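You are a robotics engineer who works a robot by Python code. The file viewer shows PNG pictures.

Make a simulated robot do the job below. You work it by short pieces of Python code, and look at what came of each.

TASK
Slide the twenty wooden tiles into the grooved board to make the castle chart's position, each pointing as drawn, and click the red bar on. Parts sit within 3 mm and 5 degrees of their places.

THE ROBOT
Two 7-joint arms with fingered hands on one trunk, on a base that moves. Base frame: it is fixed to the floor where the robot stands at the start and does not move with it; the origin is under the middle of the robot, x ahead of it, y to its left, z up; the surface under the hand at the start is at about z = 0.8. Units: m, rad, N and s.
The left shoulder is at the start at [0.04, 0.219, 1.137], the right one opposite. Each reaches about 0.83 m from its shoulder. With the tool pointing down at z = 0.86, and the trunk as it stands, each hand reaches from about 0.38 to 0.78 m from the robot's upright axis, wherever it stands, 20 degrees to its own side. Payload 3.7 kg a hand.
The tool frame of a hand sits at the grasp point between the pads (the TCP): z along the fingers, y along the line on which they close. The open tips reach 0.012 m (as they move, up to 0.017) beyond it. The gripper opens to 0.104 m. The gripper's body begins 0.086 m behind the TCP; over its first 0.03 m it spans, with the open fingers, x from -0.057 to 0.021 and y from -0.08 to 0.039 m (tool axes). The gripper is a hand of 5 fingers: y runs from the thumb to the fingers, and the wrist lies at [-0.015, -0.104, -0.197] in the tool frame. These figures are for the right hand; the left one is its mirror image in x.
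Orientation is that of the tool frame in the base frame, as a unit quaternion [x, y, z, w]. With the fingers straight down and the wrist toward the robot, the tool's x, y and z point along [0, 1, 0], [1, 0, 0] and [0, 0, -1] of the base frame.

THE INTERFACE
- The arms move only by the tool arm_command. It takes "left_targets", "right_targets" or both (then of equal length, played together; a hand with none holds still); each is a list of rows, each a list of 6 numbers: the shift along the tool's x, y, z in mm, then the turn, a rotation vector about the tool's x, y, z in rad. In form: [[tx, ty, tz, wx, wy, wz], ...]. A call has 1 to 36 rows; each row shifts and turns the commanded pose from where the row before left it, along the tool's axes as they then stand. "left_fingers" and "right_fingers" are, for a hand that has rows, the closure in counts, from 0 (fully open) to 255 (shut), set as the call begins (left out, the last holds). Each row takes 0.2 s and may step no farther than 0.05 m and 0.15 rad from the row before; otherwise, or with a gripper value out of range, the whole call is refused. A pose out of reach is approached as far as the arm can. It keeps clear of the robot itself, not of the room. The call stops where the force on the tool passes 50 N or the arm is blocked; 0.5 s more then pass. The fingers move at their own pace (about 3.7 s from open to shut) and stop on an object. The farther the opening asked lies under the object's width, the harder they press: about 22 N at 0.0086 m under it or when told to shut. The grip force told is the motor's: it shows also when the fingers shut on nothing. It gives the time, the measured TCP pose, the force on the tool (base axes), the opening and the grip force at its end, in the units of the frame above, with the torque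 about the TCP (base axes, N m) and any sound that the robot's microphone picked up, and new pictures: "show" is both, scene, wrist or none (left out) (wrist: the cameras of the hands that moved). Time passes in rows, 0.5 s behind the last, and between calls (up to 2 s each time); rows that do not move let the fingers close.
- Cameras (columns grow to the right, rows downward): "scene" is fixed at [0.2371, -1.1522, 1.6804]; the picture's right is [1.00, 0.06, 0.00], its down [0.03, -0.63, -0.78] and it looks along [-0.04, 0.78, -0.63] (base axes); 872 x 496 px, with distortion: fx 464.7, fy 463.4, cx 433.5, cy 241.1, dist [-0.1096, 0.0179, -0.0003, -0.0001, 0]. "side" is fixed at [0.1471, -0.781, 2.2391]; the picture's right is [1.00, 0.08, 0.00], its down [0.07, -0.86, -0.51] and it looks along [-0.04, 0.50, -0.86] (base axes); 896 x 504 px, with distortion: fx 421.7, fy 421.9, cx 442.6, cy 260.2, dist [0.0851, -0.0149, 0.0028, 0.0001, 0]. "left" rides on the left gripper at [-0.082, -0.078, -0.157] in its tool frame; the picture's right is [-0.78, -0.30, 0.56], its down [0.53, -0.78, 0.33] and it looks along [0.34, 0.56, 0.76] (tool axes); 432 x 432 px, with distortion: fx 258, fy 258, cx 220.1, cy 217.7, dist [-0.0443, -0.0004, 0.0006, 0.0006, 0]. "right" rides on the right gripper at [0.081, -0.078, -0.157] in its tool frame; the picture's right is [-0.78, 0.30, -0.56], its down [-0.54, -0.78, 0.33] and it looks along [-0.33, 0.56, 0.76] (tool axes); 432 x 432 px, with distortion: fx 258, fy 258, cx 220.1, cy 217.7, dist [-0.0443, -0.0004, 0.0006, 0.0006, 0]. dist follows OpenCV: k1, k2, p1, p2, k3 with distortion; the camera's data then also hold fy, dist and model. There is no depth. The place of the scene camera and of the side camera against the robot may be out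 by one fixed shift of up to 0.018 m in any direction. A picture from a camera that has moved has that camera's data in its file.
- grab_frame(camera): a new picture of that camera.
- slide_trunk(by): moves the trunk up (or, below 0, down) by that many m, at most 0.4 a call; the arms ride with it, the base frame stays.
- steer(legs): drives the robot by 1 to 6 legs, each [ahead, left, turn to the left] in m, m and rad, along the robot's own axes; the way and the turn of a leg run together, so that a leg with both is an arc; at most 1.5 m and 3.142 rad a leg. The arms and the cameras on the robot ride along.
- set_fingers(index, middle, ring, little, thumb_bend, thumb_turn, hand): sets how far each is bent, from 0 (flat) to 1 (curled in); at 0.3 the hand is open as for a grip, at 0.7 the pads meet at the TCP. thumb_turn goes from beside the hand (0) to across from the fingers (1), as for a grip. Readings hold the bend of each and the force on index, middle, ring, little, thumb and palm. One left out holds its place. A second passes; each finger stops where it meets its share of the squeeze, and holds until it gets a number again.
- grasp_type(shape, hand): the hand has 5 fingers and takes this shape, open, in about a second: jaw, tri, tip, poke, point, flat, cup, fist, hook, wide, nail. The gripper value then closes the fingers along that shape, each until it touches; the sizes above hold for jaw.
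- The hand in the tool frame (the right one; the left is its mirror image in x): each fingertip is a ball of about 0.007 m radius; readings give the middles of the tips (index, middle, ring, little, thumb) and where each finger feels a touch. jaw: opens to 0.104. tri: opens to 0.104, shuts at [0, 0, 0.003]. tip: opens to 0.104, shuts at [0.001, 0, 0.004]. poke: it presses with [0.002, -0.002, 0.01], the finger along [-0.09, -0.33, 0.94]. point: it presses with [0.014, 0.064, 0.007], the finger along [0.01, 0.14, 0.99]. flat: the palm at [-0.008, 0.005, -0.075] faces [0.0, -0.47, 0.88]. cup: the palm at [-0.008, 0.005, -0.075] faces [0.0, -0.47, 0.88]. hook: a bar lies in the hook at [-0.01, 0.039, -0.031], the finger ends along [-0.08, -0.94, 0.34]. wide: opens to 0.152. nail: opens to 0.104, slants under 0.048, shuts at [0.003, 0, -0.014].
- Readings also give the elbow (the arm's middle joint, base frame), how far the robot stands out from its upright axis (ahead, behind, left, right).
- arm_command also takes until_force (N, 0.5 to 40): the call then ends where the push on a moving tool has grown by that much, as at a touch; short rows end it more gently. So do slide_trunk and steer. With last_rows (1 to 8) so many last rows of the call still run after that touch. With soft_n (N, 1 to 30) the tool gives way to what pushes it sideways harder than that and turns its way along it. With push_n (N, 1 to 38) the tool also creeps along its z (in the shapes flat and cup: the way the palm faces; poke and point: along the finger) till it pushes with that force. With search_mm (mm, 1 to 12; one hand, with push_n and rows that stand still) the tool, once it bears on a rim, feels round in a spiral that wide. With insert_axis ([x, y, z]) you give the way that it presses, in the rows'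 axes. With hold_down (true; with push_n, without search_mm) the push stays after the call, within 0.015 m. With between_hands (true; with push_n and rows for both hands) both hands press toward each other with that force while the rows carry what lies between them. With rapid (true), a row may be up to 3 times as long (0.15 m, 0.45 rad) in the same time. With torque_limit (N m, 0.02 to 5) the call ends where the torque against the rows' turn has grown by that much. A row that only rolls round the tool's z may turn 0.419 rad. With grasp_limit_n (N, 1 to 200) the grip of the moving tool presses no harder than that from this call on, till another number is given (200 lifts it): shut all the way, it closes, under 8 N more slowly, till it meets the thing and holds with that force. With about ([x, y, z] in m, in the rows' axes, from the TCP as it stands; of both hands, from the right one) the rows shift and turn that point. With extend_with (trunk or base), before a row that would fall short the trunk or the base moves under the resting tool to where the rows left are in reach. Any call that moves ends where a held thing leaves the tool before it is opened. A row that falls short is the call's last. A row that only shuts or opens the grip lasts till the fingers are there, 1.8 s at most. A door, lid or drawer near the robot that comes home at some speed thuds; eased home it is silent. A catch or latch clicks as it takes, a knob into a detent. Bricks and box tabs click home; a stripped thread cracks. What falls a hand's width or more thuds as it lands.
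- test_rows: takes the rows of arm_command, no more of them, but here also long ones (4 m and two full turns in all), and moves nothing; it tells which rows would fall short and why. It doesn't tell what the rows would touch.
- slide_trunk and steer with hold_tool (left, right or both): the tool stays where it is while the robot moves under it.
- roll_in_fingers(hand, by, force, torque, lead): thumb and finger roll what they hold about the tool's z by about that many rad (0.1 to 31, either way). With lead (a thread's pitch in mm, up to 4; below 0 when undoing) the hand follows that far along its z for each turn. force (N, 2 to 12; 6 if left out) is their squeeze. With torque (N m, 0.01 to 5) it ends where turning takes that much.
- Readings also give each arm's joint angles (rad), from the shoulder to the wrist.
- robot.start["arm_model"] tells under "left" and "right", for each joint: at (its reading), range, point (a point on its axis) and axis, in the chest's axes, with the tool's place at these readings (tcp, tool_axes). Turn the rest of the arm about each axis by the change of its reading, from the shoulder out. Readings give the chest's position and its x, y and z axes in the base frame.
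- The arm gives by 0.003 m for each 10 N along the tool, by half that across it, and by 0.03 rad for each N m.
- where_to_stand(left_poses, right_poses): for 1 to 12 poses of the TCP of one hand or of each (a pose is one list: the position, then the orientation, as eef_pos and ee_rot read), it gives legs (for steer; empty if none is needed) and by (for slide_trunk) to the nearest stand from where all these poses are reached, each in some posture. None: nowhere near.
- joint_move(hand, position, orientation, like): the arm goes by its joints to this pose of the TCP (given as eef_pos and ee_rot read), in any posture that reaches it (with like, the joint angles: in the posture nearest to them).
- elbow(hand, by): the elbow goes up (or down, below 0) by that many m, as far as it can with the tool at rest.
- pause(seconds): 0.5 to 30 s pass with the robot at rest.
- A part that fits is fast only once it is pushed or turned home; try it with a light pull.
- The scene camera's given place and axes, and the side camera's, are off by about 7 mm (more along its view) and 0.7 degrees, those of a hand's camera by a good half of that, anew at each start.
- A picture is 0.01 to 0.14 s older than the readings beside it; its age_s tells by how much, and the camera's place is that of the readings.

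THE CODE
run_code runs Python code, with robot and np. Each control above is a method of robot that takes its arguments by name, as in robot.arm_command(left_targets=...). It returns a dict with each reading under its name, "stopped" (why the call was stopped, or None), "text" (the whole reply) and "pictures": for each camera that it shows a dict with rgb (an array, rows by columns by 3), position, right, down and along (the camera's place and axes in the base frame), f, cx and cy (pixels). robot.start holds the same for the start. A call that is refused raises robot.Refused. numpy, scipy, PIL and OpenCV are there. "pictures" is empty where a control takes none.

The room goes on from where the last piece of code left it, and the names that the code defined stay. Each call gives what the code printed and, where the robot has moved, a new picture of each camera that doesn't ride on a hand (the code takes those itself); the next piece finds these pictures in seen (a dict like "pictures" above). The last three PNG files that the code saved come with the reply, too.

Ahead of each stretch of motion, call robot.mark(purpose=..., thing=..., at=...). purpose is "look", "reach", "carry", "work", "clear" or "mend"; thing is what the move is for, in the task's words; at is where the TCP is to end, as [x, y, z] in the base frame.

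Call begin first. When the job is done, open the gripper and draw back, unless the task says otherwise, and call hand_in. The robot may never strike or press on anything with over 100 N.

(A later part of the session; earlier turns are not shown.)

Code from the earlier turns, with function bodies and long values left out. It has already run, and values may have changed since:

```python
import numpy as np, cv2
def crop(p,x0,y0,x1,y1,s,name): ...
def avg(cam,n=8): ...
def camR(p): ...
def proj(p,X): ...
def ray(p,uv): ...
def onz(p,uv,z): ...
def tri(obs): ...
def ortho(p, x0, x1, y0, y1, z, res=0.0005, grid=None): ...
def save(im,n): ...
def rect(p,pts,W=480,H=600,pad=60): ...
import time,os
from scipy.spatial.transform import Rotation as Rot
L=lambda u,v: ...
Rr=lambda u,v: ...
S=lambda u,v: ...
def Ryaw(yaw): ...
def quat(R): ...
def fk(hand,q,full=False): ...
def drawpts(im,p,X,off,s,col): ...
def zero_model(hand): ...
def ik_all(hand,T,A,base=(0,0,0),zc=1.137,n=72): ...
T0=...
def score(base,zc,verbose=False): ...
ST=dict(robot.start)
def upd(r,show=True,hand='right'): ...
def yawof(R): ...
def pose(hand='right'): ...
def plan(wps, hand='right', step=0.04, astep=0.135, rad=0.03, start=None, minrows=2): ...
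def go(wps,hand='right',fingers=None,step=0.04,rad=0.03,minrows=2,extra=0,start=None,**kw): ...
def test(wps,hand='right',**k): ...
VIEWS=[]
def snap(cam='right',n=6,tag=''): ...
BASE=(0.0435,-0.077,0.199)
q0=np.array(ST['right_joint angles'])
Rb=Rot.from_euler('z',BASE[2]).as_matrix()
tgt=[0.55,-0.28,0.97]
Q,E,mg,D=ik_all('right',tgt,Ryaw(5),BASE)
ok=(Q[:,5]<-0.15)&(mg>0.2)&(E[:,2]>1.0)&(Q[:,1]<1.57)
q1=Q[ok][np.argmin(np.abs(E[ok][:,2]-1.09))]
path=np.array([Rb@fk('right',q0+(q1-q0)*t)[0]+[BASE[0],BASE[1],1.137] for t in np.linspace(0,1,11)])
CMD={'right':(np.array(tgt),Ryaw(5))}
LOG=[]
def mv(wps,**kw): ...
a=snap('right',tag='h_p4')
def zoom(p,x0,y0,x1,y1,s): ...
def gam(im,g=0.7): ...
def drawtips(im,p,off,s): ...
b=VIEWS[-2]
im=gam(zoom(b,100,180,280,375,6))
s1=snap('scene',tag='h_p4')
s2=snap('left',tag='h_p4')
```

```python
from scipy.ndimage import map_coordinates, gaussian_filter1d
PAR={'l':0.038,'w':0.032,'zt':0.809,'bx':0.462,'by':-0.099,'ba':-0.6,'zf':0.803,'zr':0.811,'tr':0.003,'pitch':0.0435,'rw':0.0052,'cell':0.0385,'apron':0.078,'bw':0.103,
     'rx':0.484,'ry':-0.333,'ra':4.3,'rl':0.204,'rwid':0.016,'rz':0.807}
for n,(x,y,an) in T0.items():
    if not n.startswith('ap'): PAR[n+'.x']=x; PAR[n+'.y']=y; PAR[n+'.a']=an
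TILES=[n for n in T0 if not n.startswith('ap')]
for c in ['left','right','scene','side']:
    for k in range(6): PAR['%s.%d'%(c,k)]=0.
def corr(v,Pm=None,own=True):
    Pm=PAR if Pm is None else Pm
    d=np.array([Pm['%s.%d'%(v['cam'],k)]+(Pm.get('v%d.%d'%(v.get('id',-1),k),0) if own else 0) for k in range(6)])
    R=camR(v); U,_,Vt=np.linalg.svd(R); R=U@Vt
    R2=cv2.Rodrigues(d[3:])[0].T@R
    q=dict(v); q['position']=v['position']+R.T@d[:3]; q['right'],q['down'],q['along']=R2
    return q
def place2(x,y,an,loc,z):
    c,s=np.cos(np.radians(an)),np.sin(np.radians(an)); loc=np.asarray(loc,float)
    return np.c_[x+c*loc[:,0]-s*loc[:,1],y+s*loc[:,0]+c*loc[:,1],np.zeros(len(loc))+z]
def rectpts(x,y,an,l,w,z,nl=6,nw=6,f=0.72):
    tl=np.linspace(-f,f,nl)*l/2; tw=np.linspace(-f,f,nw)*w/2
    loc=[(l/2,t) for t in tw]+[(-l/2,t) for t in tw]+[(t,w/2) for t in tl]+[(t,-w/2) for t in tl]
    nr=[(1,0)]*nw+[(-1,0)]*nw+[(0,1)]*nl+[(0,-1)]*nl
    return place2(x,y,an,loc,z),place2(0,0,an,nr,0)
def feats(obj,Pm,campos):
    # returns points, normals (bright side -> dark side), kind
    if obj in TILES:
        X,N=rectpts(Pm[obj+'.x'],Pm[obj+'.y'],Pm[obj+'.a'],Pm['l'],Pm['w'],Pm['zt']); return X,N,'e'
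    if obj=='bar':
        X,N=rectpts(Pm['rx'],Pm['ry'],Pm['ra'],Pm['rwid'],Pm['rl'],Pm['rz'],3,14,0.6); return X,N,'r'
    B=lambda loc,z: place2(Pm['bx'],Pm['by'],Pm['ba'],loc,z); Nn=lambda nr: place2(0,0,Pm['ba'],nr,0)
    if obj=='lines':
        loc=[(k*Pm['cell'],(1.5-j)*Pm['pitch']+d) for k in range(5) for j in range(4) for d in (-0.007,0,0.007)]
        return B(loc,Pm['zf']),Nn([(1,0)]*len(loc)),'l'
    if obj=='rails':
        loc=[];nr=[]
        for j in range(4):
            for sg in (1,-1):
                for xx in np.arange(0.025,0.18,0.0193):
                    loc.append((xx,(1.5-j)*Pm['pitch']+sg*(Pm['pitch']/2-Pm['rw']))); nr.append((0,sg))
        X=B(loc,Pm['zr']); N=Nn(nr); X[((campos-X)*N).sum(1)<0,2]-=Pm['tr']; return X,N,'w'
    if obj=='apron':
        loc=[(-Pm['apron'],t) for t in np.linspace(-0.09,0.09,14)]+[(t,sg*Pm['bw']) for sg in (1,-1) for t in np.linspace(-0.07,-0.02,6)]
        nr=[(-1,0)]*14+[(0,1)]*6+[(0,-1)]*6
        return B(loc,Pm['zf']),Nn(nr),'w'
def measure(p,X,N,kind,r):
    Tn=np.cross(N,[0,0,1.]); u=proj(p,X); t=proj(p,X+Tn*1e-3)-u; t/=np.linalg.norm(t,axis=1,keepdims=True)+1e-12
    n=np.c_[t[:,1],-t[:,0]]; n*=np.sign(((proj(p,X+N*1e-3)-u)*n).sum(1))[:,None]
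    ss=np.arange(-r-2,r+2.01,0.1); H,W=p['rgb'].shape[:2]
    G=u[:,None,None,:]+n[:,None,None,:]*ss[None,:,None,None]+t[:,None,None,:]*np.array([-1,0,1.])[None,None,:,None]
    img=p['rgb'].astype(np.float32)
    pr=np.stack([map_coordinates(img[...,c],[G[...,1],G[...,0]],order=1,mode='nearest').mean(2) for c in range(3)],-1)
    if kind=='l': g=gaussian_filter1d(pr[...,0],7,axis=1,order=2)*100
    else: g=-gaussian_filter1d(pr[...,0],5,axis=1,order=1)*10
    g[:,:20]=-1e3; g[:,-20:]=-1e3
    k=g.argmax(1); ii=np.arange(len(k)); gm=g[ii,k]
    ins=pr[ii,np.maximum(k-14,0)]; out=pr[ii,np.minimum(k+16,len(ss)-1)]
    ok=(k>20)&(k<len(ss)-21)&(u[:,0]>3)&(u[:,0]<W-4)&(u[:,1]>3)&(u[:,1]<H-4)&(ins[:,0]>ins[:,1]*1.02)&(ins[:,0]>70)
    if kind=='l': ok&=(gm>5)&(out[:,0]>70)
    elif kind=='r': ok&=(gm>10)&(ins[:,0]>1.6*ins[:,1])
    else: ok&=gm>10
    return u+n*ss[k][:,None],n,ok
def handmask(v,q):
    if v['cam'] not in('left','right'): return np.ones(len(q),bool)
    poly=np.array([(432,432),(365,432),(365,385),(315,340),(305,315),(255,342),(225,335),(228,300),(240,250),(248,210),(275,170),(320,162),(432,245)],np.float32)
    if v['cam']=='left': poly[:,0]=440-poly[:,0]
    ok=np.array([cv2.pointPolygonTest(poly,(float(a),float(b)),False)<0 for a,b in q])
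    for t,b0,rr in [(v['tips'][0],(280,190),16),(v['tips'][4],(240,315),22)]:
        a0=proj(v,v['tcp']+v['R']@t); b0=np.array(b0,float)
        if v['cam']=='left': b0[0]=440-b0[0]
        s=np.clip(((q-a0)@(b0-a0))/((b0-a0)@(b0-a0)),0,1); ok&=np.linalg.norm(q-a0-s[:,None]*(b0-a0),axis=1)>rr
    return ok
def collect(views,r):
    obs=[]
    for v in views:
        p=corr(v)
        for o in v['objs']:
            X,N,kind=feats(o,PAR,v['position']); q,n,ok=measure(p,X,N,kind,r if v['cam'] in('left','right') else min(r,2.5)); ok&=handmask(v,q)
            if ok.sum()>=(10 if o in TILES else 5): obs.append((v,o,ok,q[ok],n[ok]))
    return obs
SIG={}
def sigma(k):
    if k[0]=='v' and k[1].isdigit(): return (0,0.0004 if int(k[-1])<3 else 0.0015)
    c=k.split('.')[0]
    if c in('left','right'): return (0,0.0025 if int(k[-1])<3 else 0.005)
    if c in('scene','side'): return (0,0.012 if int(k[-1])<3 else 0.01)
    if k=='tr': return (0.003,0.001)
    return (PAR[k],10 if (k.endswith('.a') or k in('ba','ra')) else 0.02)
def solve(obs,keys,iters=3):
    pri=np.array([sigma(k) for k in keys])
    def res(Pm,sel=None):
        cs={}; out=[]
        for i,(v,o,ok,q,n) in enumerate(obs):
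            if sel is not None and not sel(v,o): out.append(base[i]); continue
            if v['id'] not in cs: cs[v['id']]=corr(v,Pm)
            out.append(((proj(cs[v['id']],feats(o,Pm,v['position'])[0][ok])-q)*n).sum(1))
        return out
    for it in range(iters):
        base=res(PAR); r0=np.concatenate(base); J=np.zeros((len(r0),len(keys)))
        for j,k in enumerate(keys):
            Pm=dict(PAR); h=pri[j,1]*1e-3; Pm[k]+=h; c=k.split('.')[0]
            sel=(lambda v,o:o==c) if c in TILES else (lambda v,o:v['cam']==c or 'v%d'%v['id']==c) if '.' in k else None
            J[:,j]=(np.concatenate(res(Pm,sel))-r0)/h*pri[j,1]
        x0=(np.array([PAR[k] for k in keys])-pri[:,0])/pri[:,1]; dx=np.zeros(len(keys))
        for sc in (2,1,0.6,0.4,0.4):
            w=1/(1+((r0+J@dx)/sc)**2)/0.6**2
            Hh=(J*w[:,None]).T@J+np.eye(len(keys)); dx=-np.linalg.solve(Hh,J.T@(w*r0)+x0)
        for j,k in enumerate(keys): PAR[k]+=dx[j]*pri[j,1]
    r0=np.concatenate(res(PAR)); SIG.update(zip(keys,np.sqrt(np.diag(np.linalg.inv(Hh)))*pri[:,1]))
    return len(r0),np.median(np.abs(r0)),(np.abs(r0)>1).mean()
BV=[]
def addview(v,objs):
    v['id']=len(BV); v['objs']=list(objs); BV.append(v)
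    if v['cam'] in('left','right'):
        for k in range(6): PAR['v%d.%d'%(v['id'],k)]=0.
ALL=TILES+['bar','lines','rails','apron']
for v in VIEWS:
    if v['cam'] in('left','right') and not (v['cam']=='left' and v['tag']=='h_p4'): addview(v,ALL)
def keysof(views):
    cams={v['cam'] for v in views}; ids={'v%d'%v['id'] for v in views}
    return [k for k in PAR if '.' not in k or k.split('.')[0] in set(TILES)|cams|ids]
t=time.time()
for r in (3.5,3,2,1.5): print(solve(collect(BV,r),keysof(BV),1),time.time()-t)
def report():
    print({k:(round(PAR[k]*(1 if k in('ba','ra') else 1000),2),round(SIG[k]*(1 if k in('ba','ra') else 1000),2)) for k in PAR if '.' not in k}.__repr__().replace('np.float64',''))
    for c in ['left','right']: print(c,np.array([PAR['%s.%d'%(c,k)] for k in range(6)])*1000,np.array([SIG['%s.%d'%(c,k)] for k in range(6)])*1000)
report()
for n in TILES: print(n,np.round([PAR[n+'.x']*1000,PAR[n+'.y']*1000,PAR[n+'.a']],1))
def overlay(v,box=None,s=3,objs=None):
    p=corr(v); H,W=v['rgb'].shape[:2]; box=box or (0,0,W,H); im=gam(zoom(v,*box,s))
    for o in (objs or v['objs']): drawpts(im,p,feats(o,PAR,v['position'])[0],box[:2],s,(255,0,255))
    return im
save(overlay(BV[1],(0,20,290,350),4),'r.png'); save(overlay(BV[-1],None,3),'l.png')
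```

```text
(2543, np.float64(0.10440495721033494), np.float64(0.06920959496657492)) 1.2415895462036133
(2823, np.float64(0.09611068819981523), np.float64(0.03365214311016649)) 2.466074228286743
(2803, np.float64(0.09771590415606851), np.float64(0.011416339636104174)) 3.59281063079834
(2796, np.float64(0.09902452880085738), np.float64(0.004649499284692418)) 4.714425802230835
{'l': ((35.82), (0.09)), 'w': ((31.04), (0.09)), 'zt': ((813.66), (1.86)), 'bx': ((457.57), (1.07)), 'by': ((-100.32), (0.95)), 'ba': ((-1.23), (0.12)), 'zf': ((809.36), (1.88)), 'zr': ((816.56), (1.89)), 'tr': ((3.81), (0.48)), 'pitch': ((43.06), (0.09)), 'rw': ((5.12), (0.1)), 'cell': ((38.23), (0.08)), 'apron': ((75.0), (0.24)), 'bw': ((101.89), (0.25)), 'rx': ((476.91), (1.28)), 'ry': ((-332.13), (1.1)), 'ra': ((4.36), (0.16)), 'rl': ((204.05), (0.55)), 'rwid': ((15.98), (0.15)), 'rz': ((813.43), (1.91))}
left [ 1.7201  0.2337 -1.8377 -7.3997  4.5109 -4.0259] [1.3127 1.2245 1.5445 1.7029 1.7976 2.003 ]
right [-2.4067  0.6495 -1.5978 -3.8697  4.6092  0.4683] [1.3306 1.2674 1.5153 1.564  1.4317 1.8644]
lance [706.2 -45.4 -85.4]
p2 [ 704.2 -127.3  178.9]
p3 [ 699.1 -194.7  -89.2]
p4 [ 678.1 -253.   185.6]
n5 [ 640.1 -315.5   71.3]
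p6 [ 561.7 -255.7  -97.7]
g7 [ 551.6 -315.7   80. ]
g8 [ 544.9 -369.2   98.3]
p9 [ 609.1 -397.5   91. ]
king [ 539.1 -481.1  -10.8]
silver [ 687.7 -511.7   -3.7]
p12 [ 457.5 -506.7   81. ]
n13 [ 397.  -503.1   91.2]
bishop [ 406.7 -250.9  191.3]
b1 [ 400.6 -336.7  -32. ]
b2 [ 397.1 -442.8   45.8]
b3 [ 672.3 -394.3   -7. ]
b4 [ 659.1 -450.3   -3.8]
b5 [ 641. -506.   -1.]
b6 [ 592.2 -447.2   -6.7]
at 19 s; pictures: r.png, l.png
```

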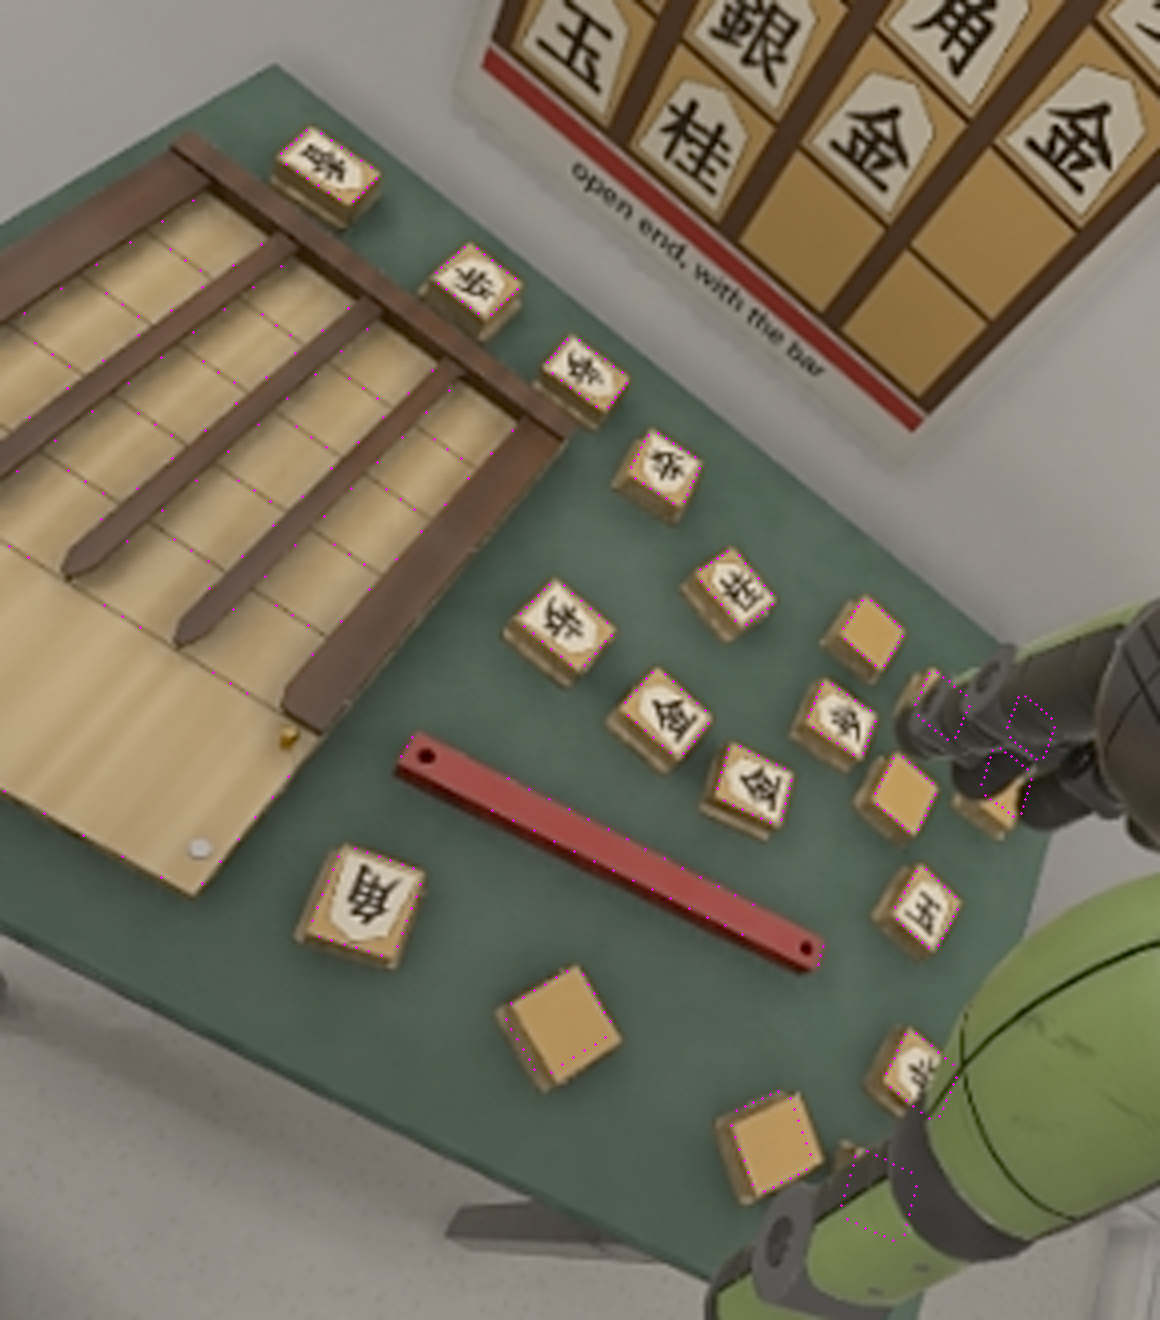

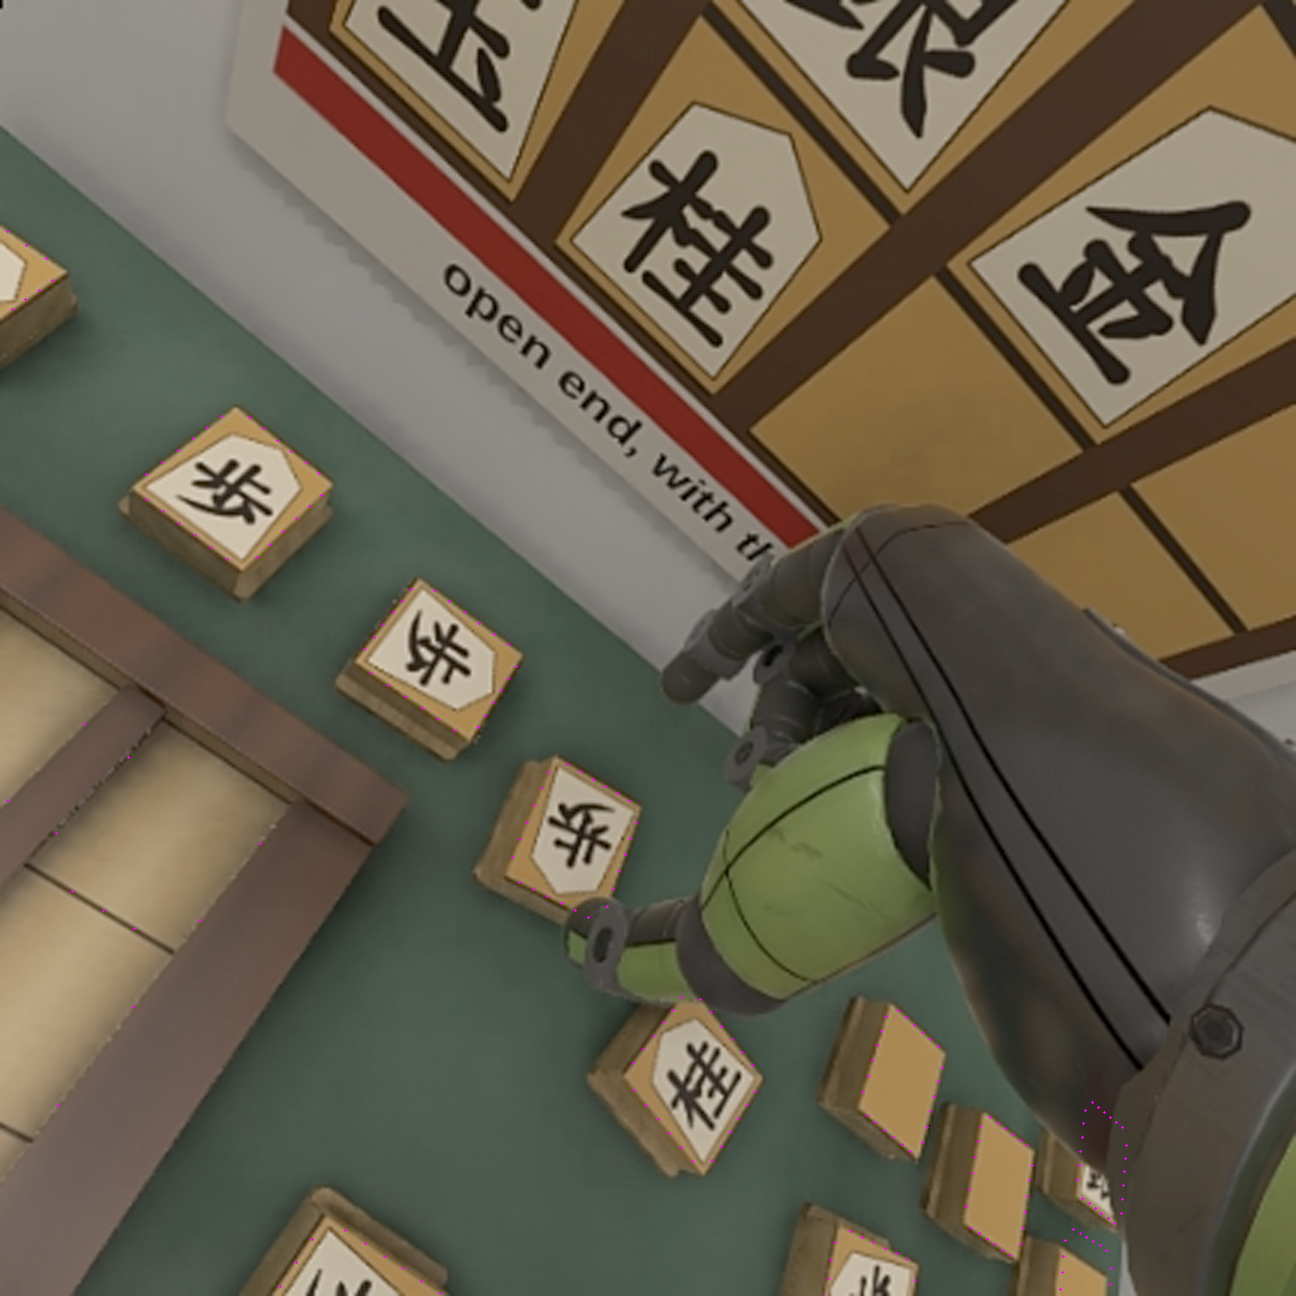

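```python
PAR['l']=0.038; PAR['w']=0.032; PAR['p2.a']=-1; PAR['b5.x']=0.633; PAR['b5.y']=-0.503
for v in VIEWS:
    if v['cam'] in('scene','side') and v['tag']=='start': addview(v,ALL)
sv=[v for v in BV if v['cam'] in('scene','side')]
# coarse alignment of fixed cameras by search
for v in sv:
    best=None
    for du in np.arange(-0.03,0.031,0.003):
        for dv in np.arange(-0.03,0.031,0.003):
            Pm=dict(PAR); Pm[v['cam']+'.3']=du; Pm[v['cam']+'.4']=dv; p=corr(v,Pm)
            X=np.vstack([rectpts(PAR[n+'.x'],PAR[n+'.y'],PAR[n+'.a'],0.032,0.026,PAR['zt'],3,3)[0] for n in TILES]); u=proj(p,X)
            sc=map_coordinates(v['rgb'][...,0].astype(float),[u[:,1],u[:,0]],order=1).mean()
            if best is None or sc>best[0]: best=(sc,du,dv)
    PAR[v['cam']+'.3'],PAR[v['cam']+'.4']=best[1:]; print(best)
for r in (2.5,2,1.5): solve(collect(sv,r),['%s.%d'%(c,k) for c in('scene','side') for k in range(6)],1)
for r in (4,3,2,1.5): print(solve(collect(BV,r),[k for k in keysof(BV) if k not in('l','w')],1))
report()
for n in TILES: print(n,np.round([PAR[n+'.x']*1000,PAR[n+'.y']*1000,PAR[n+'.a']],1))
def face(p,x,y,an,z,half=0.027,px=216):
    g=np.linspace(half,-half,px); A,B=np.meshgrid(g,g,indexing='ij')
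    uv=proj(p,place2(x,y,an,np.c_[A.ravel(),B.ravel()],z)).reshape(px,px,2).astype(np.float32)
    im=gam(cv2.remap(p['rgb'],uv[...,0],uv[...,1],cv2.INTER_CUBIC)); k=px/2/half
    for sx in(1,-1):
        for sy in(1,-1): cv2.circle(im,(int(px/2+sy*PAR['w']/2*k),int(px/2+sx*PAR['l']/2*k)),2,(255,0,255),-1)
    return im
obs=collect(BV,1.5); ims=[]
for n in TILES:
    X=np.array([PAR[n+'.x'],PAR[n+'.y'],PAR['zt']])
    c=[(v['f']/np.linalg.norm(v['position']-X),i) for i,(v,o,ok,q,nn) in enumerate(obs) if o==n and ok.sum()>=20]
    v=obs[max(c)[1]][0]; im=face(corr(v),X[0],X[1],PAR[n+'.a'],X[2]); cv2.putText(im,n,(3,14),0,0.5,(255,255,255),1); ims.append(im)
save(np.vstack([np.hstack(ims[i:i+5]) for i in range(0,20,5)]),'r.png')
```

```text
(np.float64(121.37040906387959), np.float64(-0.003000000000000006), np.float64(-0.012000000000000004))
(np.float64(119.72928220988582), np.float64(0.0059999999999999915), np.float64(-0.006000000000000005))
(4140, np.float64(0.18854418986898233), np.float64(0.05676328502415459))
(4119, np.float64(0.18876932714900388), np.float64(0.04224326292789512))
(4073, np.float64(0.1930978595769654), np.float64(0.020132580407561995))
(4068, np.float64(0.1933547267340031), np.float64(0.01352015732546706))
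{'l': (38.0, (0.09)), 'w': (32.0, (0.09)), 'zt': ((807.14), (1.8)), 'bx': ((456.78), (1.04)), 'by': ((-102.6), (0.94)), 'ba': ((-1.06), (0.11)), 'zf': ((803.07), (1.82)), 'zr': ((810.74), (1.82)), 'tr': ((4.47), (0.41)), 'pitch': ((43.77), (0.08)), 'rw': ((5.12), (0.09)), 'cell': ((38.92), (0.07)), 'apron': ((76.44), (0.23)), 'bw': ((103.59), (0.22)), 'rx': ((477.12), (1.22)), 'ry': ((-338.34), (1.03)), 'ra': ((4.55), (0.15)), 'rl': ((207.59), (0.49)), 'rwid': ((16.27), (0.15)), 'rz': ((807.43), (1.84))}
left [ 4.7092  2.4478 -5.0289 -7.3277  2.7493 -6.7446] [1.3028 1.2132 1.5116 1.7017 1.7897 1.8598]
right [ 0.2479  4.8228 -1.5982  0.0753  4.6859 -1.2329] [1.305  1.2137 1.4903 1.4945 1.3933 1.6772]
lance [710.2 -45.7 -84.9]
p2 [ 708.4 -128.9   -1.2]
p3 [ 703.3 -197.8  -88.8]
p4 [ 681.8 -257.5  185.4]
n5 [ 643.4 -321.3   71.2]
p6 [ 563.4 -260.4  -97.4]
g7 [ 553.4 -321.6   80.2]
g8 [ 546.7 -376.2   98.2]
p9 [ 612.  -405.1   90.6]
king [ 541.4 -490.2  -10.5]
silver [ 692.8 -522.1   -3.8]
p12 [ 458.3 -516.    80.6]
n13 [ 396.6 -512.8   91.1]
bishop [ 405.2 -256.   191.5]
b1 [ 399.2 -343.3  -31.6]
b2 [ 396.6 -451.2   45.8]
b3 [ 676.8 -401.6   -6.8]
b4 [ 663.5 -458.7   -3.7]
b5 [ 637.1 -512.4   -2.1]
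b6 [ 595.2 -455.5   -6.7]
Traceback (most recent call last):
  File "code17", line 31, in <module>
    v=obs[max(c)[1]][0]; im=face(corr(v),X[0],X[1],PAR[n+'.a'],X[2]); cv2.putText(im,n,(3,14),0,0.5,(255,255,255),1); ims.append(im)
          ~~~^^^
ValueError: max() iterable argument is empty
at 19 s; pictures: none, as the robot has not moved
```

```python
for r in (2,1.5,1.5): print(solve(collect(BV,r),keysof(BV),1))
report()
for n in TILES: print(n,np.round([PAR[n+'.x']*1000,PAR[n+'.y']*1000,PAR[n+'.a']],1))
obs=collect(BV,1.5); ims=[]
for n in TILES:
    X=np.array([PAR[n+'.x'],PAR[n+'.y'],PAR['zt']])
    c=[(v['f']/np.linalg.norm(v['position']-X)*ok.sum()**2,i) for i,(v,o,ok,q,nn) in enumerate(obs) if o==n]
    v=obs[max(c)[1]][0]; im=face(corr(v),X[0],X[1],PAR[n+'.a'],X[2]); cv2.putText(im,n,(3,14),0,0.5,(255,255,255),1); ims.append(im)
save(np.vstack([np.hstack(ims[i:i+5]) for i in range(0,20,5)]),'r.png')
```

```text
(4070, np.float64(0.10642334091363004), np.float64(0.014987714987714987))
(4052, np.float64(0.10103930104005628), np.float64(0.005923000987166831))
(4052, np.float64(0.10030665024744112), np.float64(0.005923000987166831))
{'l': ((35.78), (0.08)), 'w': ((31.01), (0.08)), 'zt': ((814.37), (1.83)), 'bx': ((457.94), (1.03)), 'by': ((-100.65), (0.93)), 'ba': ((-1.15), (0.11)), 'zf': ((809.93), (1.84)), 'zr': ((817.4), (1.84)), 'tr': ((4.24), (0.41)), 'pitch': ((43.05), (0.08)), 'rw': ((5.06), (0.09)), 'cell': ((38.24), (0.08)), 'apron': ((75.13), (0.23)), 'bw': ((101.87), (0.23)), 'rx': ((477.54), (1.19)), 'ry': ((-332.49), (1.06)), 'ra': ((4.44), (0.15)), 'rl': ((204.12), (0.51)), 'rwid': ((16.0), (0.14)), 'rz': ((814.1), (1.86))}
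left [ 1.6734 -0.2416 -2.3705 -7.6908  3.8896 -5.1785] [1.2952 1.199  1.506  1.6703 1.7455 1.8504]
right [-1.7402  0.2903 -1.9021 -3.0917  4.8836 -0.6273] [1.2972 1.2074 1.4834 1.4684 1.3297 1.663 ]
lance [706.5 -45.4 -85.2]
p2 [ 704.6 -127.4   -1. ]
p3 [ 699.6 -194.7  -89.1]
p4 [ 678.8 -253.   185.6]
n5 [ 640.8 -315.7   71.4]
p6 [ 562.2 -255.9  -97.6]
g7 [ 552.3 -316.    80.2]
g8 [ 545.6 -369.5   98.3]
p9 [ 609.9 -397.7   91.1]
king [ 540.1 -481.4  -10.9]
silver [ 688.5 -512.9   -3.5]
p12 [ 458.5 -507.2   80.6]
n13 [ 397.9 -503.5   91.3]
bishop [ 407.1 -251.3  191.4]
b1 [ 401.3 -337.2  -31.9]
b2 [ 397.6 -443.3   45.8]
b3 [ 673.1 -394.6   -6.9]
b4 [ 659.9 -450.6   -3.5]
b5 [ 633.8 -503.3   -1.9]
b6 [ 592.9 -447.5   -6.8]
at 19 s; pictures: r.png
```

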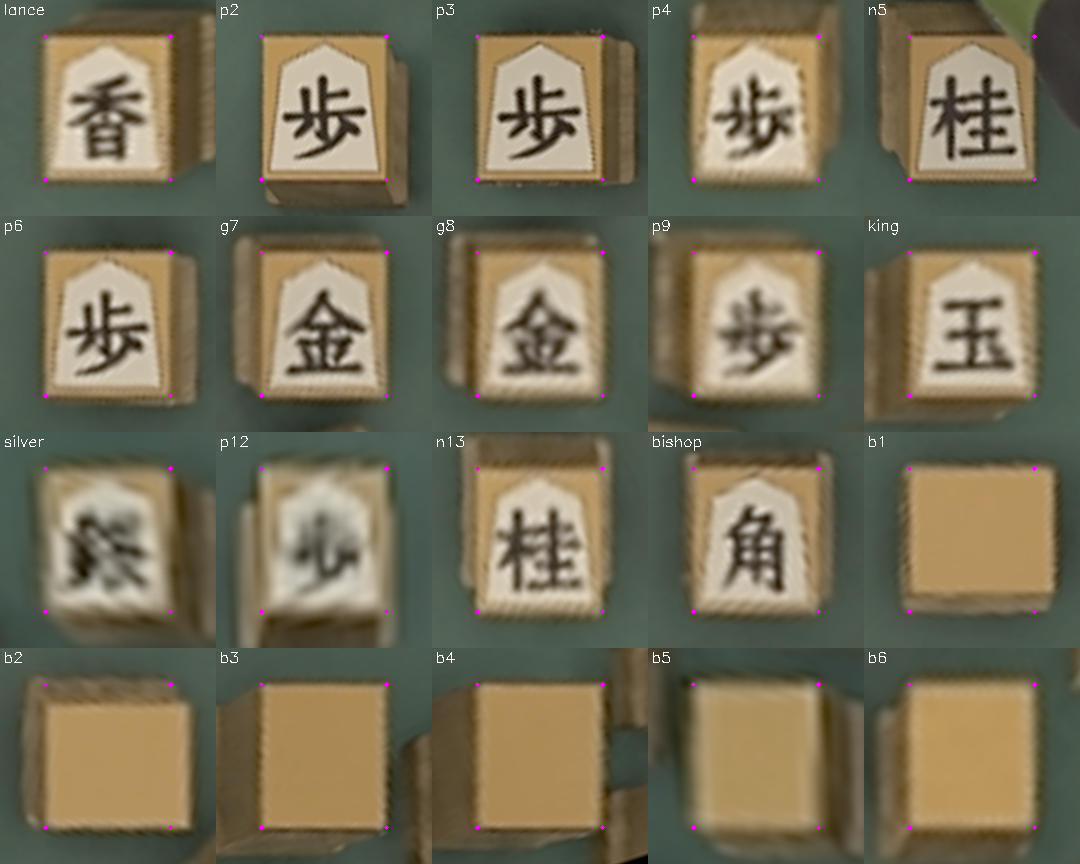

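```python
for n,an,d in [('b1',58.1,(0.0025,-0.0025)),('b2',-44.2,(-0.0025,-0.0025))]:
    X=place2(PAR[n+'.x'],PAR[n+'.y'],PAR[n+'.a'],[d],0)[0]; PAR[n+'.x'],PAR[n+'.y'],PAR[n+'.a']=X[0],X[1],an
for r in (2,1.5): print(solve(collect(BV,r),keysof(BV),1))
report()
print([(v['id'],v['cam'],v['tag']) for v in BV])
C=[corr(v) for v in BV]
print('table far-left',tri([(C[0],(443.5/2-.25,330/2-.25)),(C[1],(274/4-.4,20+63/4-.4)),(C[5],(135/2.5-.3,133/2.5-.3)),(C[3],(380/2-.25,359/2-.25))]))
print('table near-left',tri([(C[0],(602/2-.25,719/2-.25)),(C[3],(761/2-.25,389/2-.25))]))
print('chart red low-left',tri([(C[0],(471/2-.25,233/2-.25)),(C[1],(483/4-.4,20+64/4-.4)),(C[5],(309/2.5-.3,147/2.5-.3)),(C[6],(274/3-.3,72/3-.3))]))
print('chart red low-right',tri([(C[4],(474/2,356/2)),(C[3],(429/2,86/2)),(C[1],(457/2,256/2))]))
print('end wall far right',tri([(C[6],(100+251/7-.4,180+598/7-.4)),(C[5],(368/2.5-.3,468/2.5-.3)),(C[0],L(509,49))]))
def drawpoly(im,p,X,off,s,col):
    u=(proj(p,X)-off+.5)*s-.5; cv2.polylines(im,[np.round(u*16).astype(np.int32)],True,col,1,cv2.LINE_AA,4)
def box(x,y,an,l,w,z): return place2(x,y,an,[(l/2,w/2),(l/2,-w/2),(-l/2,-w/2),(-l/2,w/2)],z)
v=BV[6]
for bx,nm in [((30,125,185,265),'r.png'),((150,245,325,400),'l.png')]:
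    im=gam(zoom(v,*bx,7),0.6)
    for n in ['p2','p3','p4','n5','b3']:
        drawpoly(im,C[6],box(PAR[n+'.x'],PAR[n+'.y'],PAR[n+'.a'],0.038,0.038,PAR['zt']-0.014),bx[:2],7,(255,0,255))
    save(im,nm)
```

```text
(4133, np.float64(0.10057868704049769), np.float64(0.006048874909266876))
(4146, np.float64(0.10006818500282155), np.float64(0.004582730342498794))
{'l': ((35.76), (0.08)), 'w': ((31.03), (0.08)), 'zt': ((814.43), (1.82)), 'bx': ((457.91), (1.02)), 'by': ((-100.63), (0.93)), 'ba': ((-1.14), (0.11)), 'zf': ((810.05), (1.84)), 'zr': ((817.48), (1.84)), 'tr': ((4.24), (0.41)), 'pitch': ((43.04), (0.08)), 'rw': ((5.05), (0.1)), 'cell': ((38.23), (0.08)), 'apron': ((75.1), (0.23)), 'bw': ((101.86), (0.23)), 'rx': ((477.56), (1.18)), 'ry': ((-332.42), (1.06)), 'ra': ((4.45), (0.15)), 'rl': ((204.12), (0.5)), 'rwid': ((15.99), (0.14)), 'rz': ((814.2), (1.86))}
left [ 1.58   -0.2591 -2.348  -7.7895  4.0737 -5.4076] [1.2929 1.1978 1.5042 1.6651 1.7115 1.8425]
right [-1.8063  0.2006 -1.9619 -3.0852  4.9915 -0.8221] [1.2954 1.1979 1.4832 1.4601 1.321  1.6567]
[(0, 'left', 'start'), (1, 'right', 'start'), (2, 'right', 'steer'), (3, 'left', 'steer'), (4, 'right', 'tipopen'), (5, 'right', 'j1'), (6, 'right', 'h_p4'), (7, 'scene', 'start'), (8, 'side', 'start')]
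table far-left (array([0.754 , 0.0145, 0.8001]), [array([-0.21, -0.21]), array([-0.07,  0.79]), array([-0.92,  0.96]), array([-1.03, -0.26])])
table near-left (array([0.3513, 0.0239, 0.7974]), [array([0.25, 0.41]), array([-0.46,  0.01])])
chart red low-left (array([ 0.7753, -0.0732,  0.8632]), [array([-0.03, -0.26]), array([-0.37,  0.74]), array([ 0.31, -0.62]), array([-0.13, -0.47])])
chart red low-right (array([ 0.7791, -0.3557,  0.8556]), [array([-0.44,  0.37]), array([-0.83, -0.33]), array([-0.2 ,  0.46])])
end wall far right (array([ 0.6607, -0.2059,  0.8201]), [array([-0.45, -0.08]), array([ 0.22, -0.06]), array([0.1 , 0.01])])
at 19 s; pictures: r.png, l.png
```

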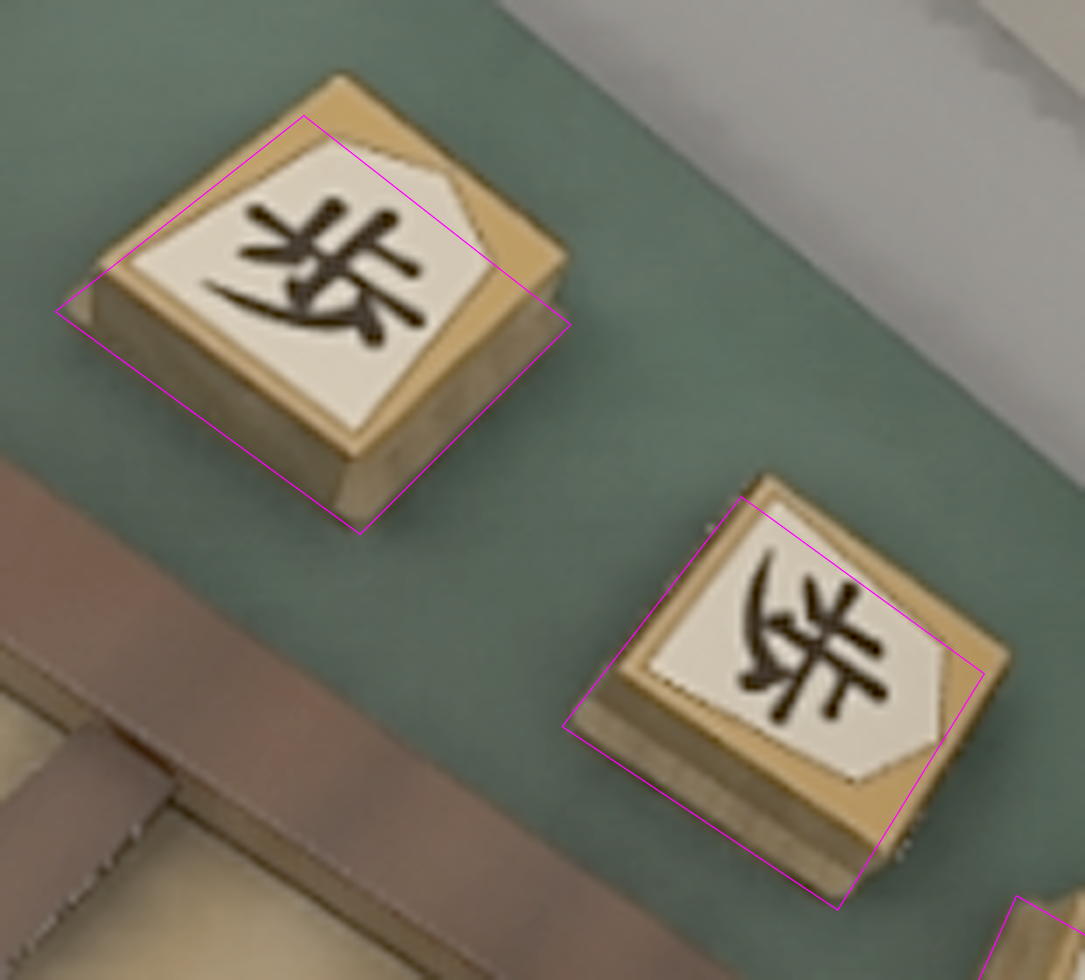

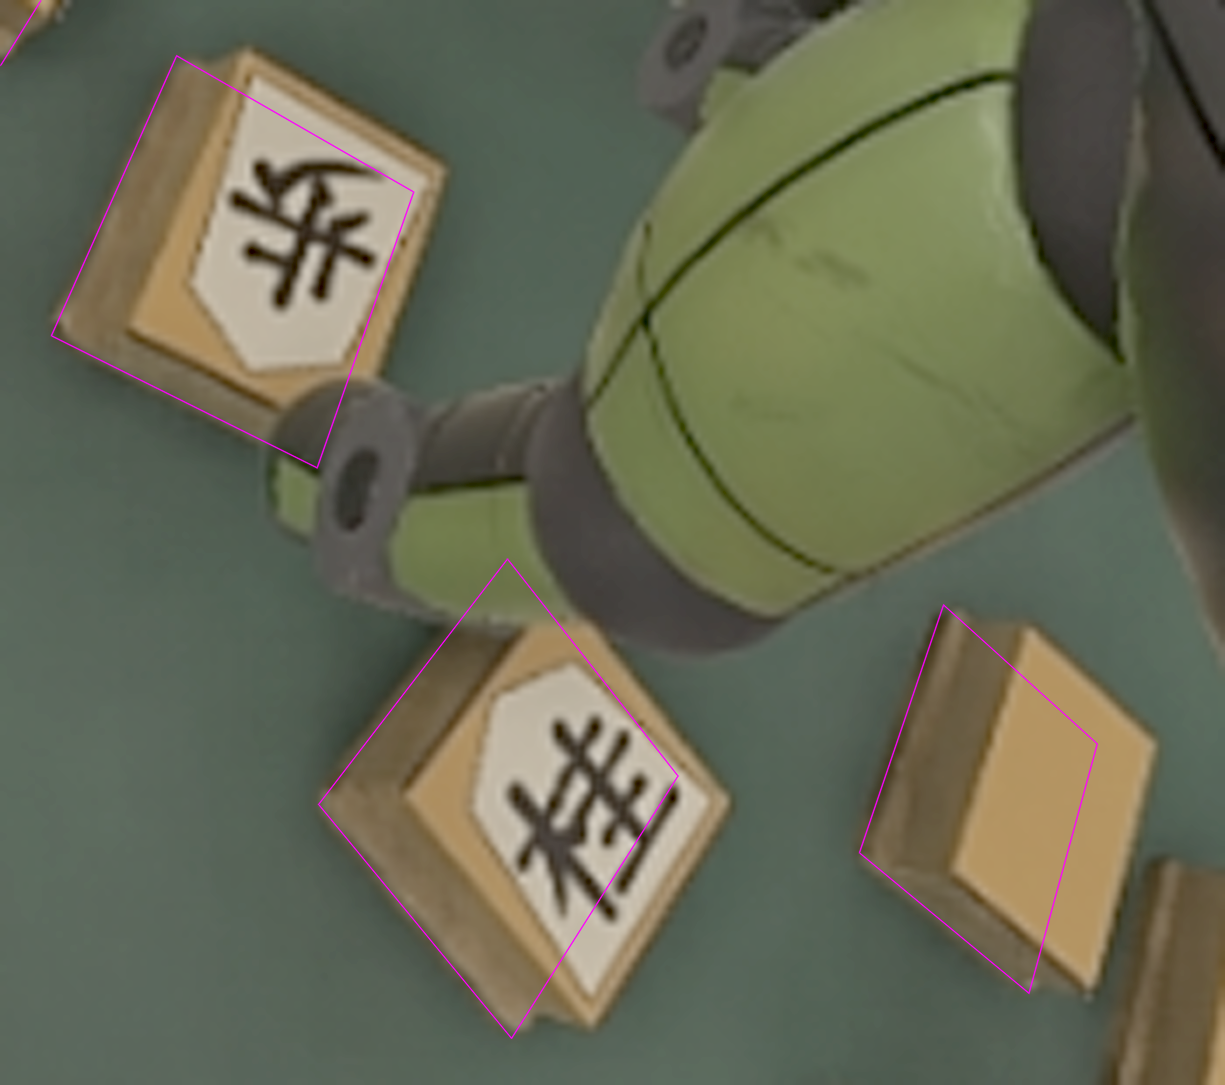

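```python
def sync(g=0.5):
    p,R=CMD['right']; pm,Rm=pose()
    CMD['right']=(p+g*(pm-p),Rot.from_rotvec(g*Rot.from_matrix(Rm@R.T).as_rotvec()).as_matrix()@R)
def cnt(w): return int(round(255*(1-w/0.104)))
def grip(c,n=1,**kw):
    r=upd(robot.arm_command(right_targets=[[0.]*6]*n,right_fingers=int(c),**kw))
    print('    tips',np.round(np.array(ST['right_fingertips'])[[0,4]]*1000,1).tolist()); return r
def lane(j,s,z,dy=0):   # j=1..4, s = distance past the mouth line
    return place2(PAR['bx'],PAR['by'],PAR['ba'],[(s,(2.5-j)*PAR['pitch']+dy)],z)[0]
sync(0.9)
x,y,an=PAR['p4.x'],PAR['p4.y'],PAR['p4.a']-180
robot.mark(purpose='reach',thing='wooden tile (pawn)',at=[float(x),float(y),0.812])
r=mv([([x,y,0.832],an),([x,y,0.812],an)],step=0.01,rad=0.01,until_force=2.5)
a=snap('right',tag='at_p4'); addview(a,ALL); im=gam(zoom(a,130,190,290,350,6)); drawtips(im,corr(a),(130,190),6); save(im,'l.png')
if r['stopped'] is None:
    r=grip(255,grasp_limit_n=10); print(r['text'])
    b=snap('right',tag='grip_p4'); im=gam(zoom(b,130,190,290,350,6)); drawtips(im,corr(b),(130,190),6); save(im,'r.png')
```

```text
t=21.4 stop: None pos [0.6781, -0.2519, 0.8114] yaw 5.3 tilt [ 0.3 -0.3] F [-0.1, 0.1, 1.4] w 0.0587 grip 0.1 ff [0.1, 0.0, 0.0, 0.0, 1.4, 0.0]
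    {'right_touch': [None, None, None, None, [0.0039, -0.0407, 0.0119]], "right joints allow a turn about the tool's z of": [2.094, -1.745]}
    err mm [-0.7  1.  -0.6] deg [-0.31 -0.34 -0.33] q [0.89, 0.829, -0.96, 1.548, 0.691, -1.131, 0.761] chest z 1.1357
    tips [[0.4, 35.3, 3.6], [0.2, -35.7, 2.1]]
t=23.5 stop: None pos [0.678, -0.2515, 0.8118] yaw 5.3 tilt [ 0.3 -0.3] F [0.7, -0.5, 2.6] w 0.03 grip 10.4 ff [12.4, 0.1, 0.0, 0.1, 11.1, 0.0]
    {'left_mean force': [0.02, -0.08, 0.04], 'right_mean force': [0.37, 0.03, 2.57], 'right_touch': [[0.001, 0.0183, 0.0065], None, None, None, [0.0013, -0.0211, 0.0047]], "right joints allow a turn about the tool's z of": [2.094, -1.745]}
    tips [[1.8, 21.7, 4.4], [0.2, -26.0, 3.0]]
time_s: 23.5
left_eef_pos: [0.4161, 0.1934, 1.0464]
left_ee_rot: [0.935, 0.355, 0.0, 0.001]
left_contact_force: [-0.3, 0.3, -0.6]
left_mean force: [0.02, -0.08, 0.04]
left_wrist_torque: [-0.01, 0.0, -0.02]
left_width: 0.1037
left_grasp_force: 0.0
left_shape: jaw
left_bend: [0.3, 0.3, 0.3, 0.3, 0.3, 0.97]
left_finger forces: [0.0, 0.0, 0.0, 0.0, 0.1, 0.1]
left_fingertips: [[-0.006, 0.0582, 0.0032], [0.0102, 0.0587, 0.0043], [0.028, 0.0601, -0.0008], [0.043, 0.0564, -0.0187], [0.0002, -0.059, 0.0022]]
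left_joint angles: [1.496, 1.1, -1.098, 2.007, 1.789, -1.309, -0.113]
left_elbow: [0.1435, 0.4479, 1.1368]
right_eef_pos: [0.678, -0.2515, 0.8118]
right_ee_rot: [0.674, 0.739, 0.0, 0.004]
right_contact_force: [0.7, -0.5, 2.6]
right_mean force: [0.37, 0.03, 2.57]
right_wrist_torque: [0.0, -0.07, -0.01]
right_width: 0.03
right_grasp_force: 10.4
right_shape: tip
right_bend: [0.58, 0.97, 0.99, 1.0, 0.57, 1.0]
right_finger forces: [12.4, 0.1, 0.0, 0.1, 11.1, 0.0]
right_fingertips: [[0.0018, 0.0217, 0.0044], [-0.0086, -0.0026, -0.0534], [-0.0253, -0.007, -0.0612], [-0.0357, -0.0079, -0.0661], [0.0002, -0.026, 0.003]]
right_touch: [[0.001, 0.0183, 0.0065], -, -, -, [0.0013, -0.0211, 0.0047]]
right_joint angles: [0.888, 0.829, -0.958, 1.55, 0.691, -1.131, 0.763]
right_elbow: [0.3507, -0.4643, 1.0013]
right joints allow a turn about the tool's z of: [2.094, -1.745]
trunk travel left (down, up): [-0.374, 0.098]
robot x, y, heading: [0.0431, -0.0769, 0.199]
stands out: [0.635, 0.361, 0.568, 0.519]
chest position: [0.0461, -0.0762, 1.1357]
chest axes: [[0.9802, 0.1979, -0.0016], [-0.1979, 0.9802, -0.0002], [0.0015, 0.0005, 1.0]]
at 24 s; pictures: scene, side, l.png, r.png
```

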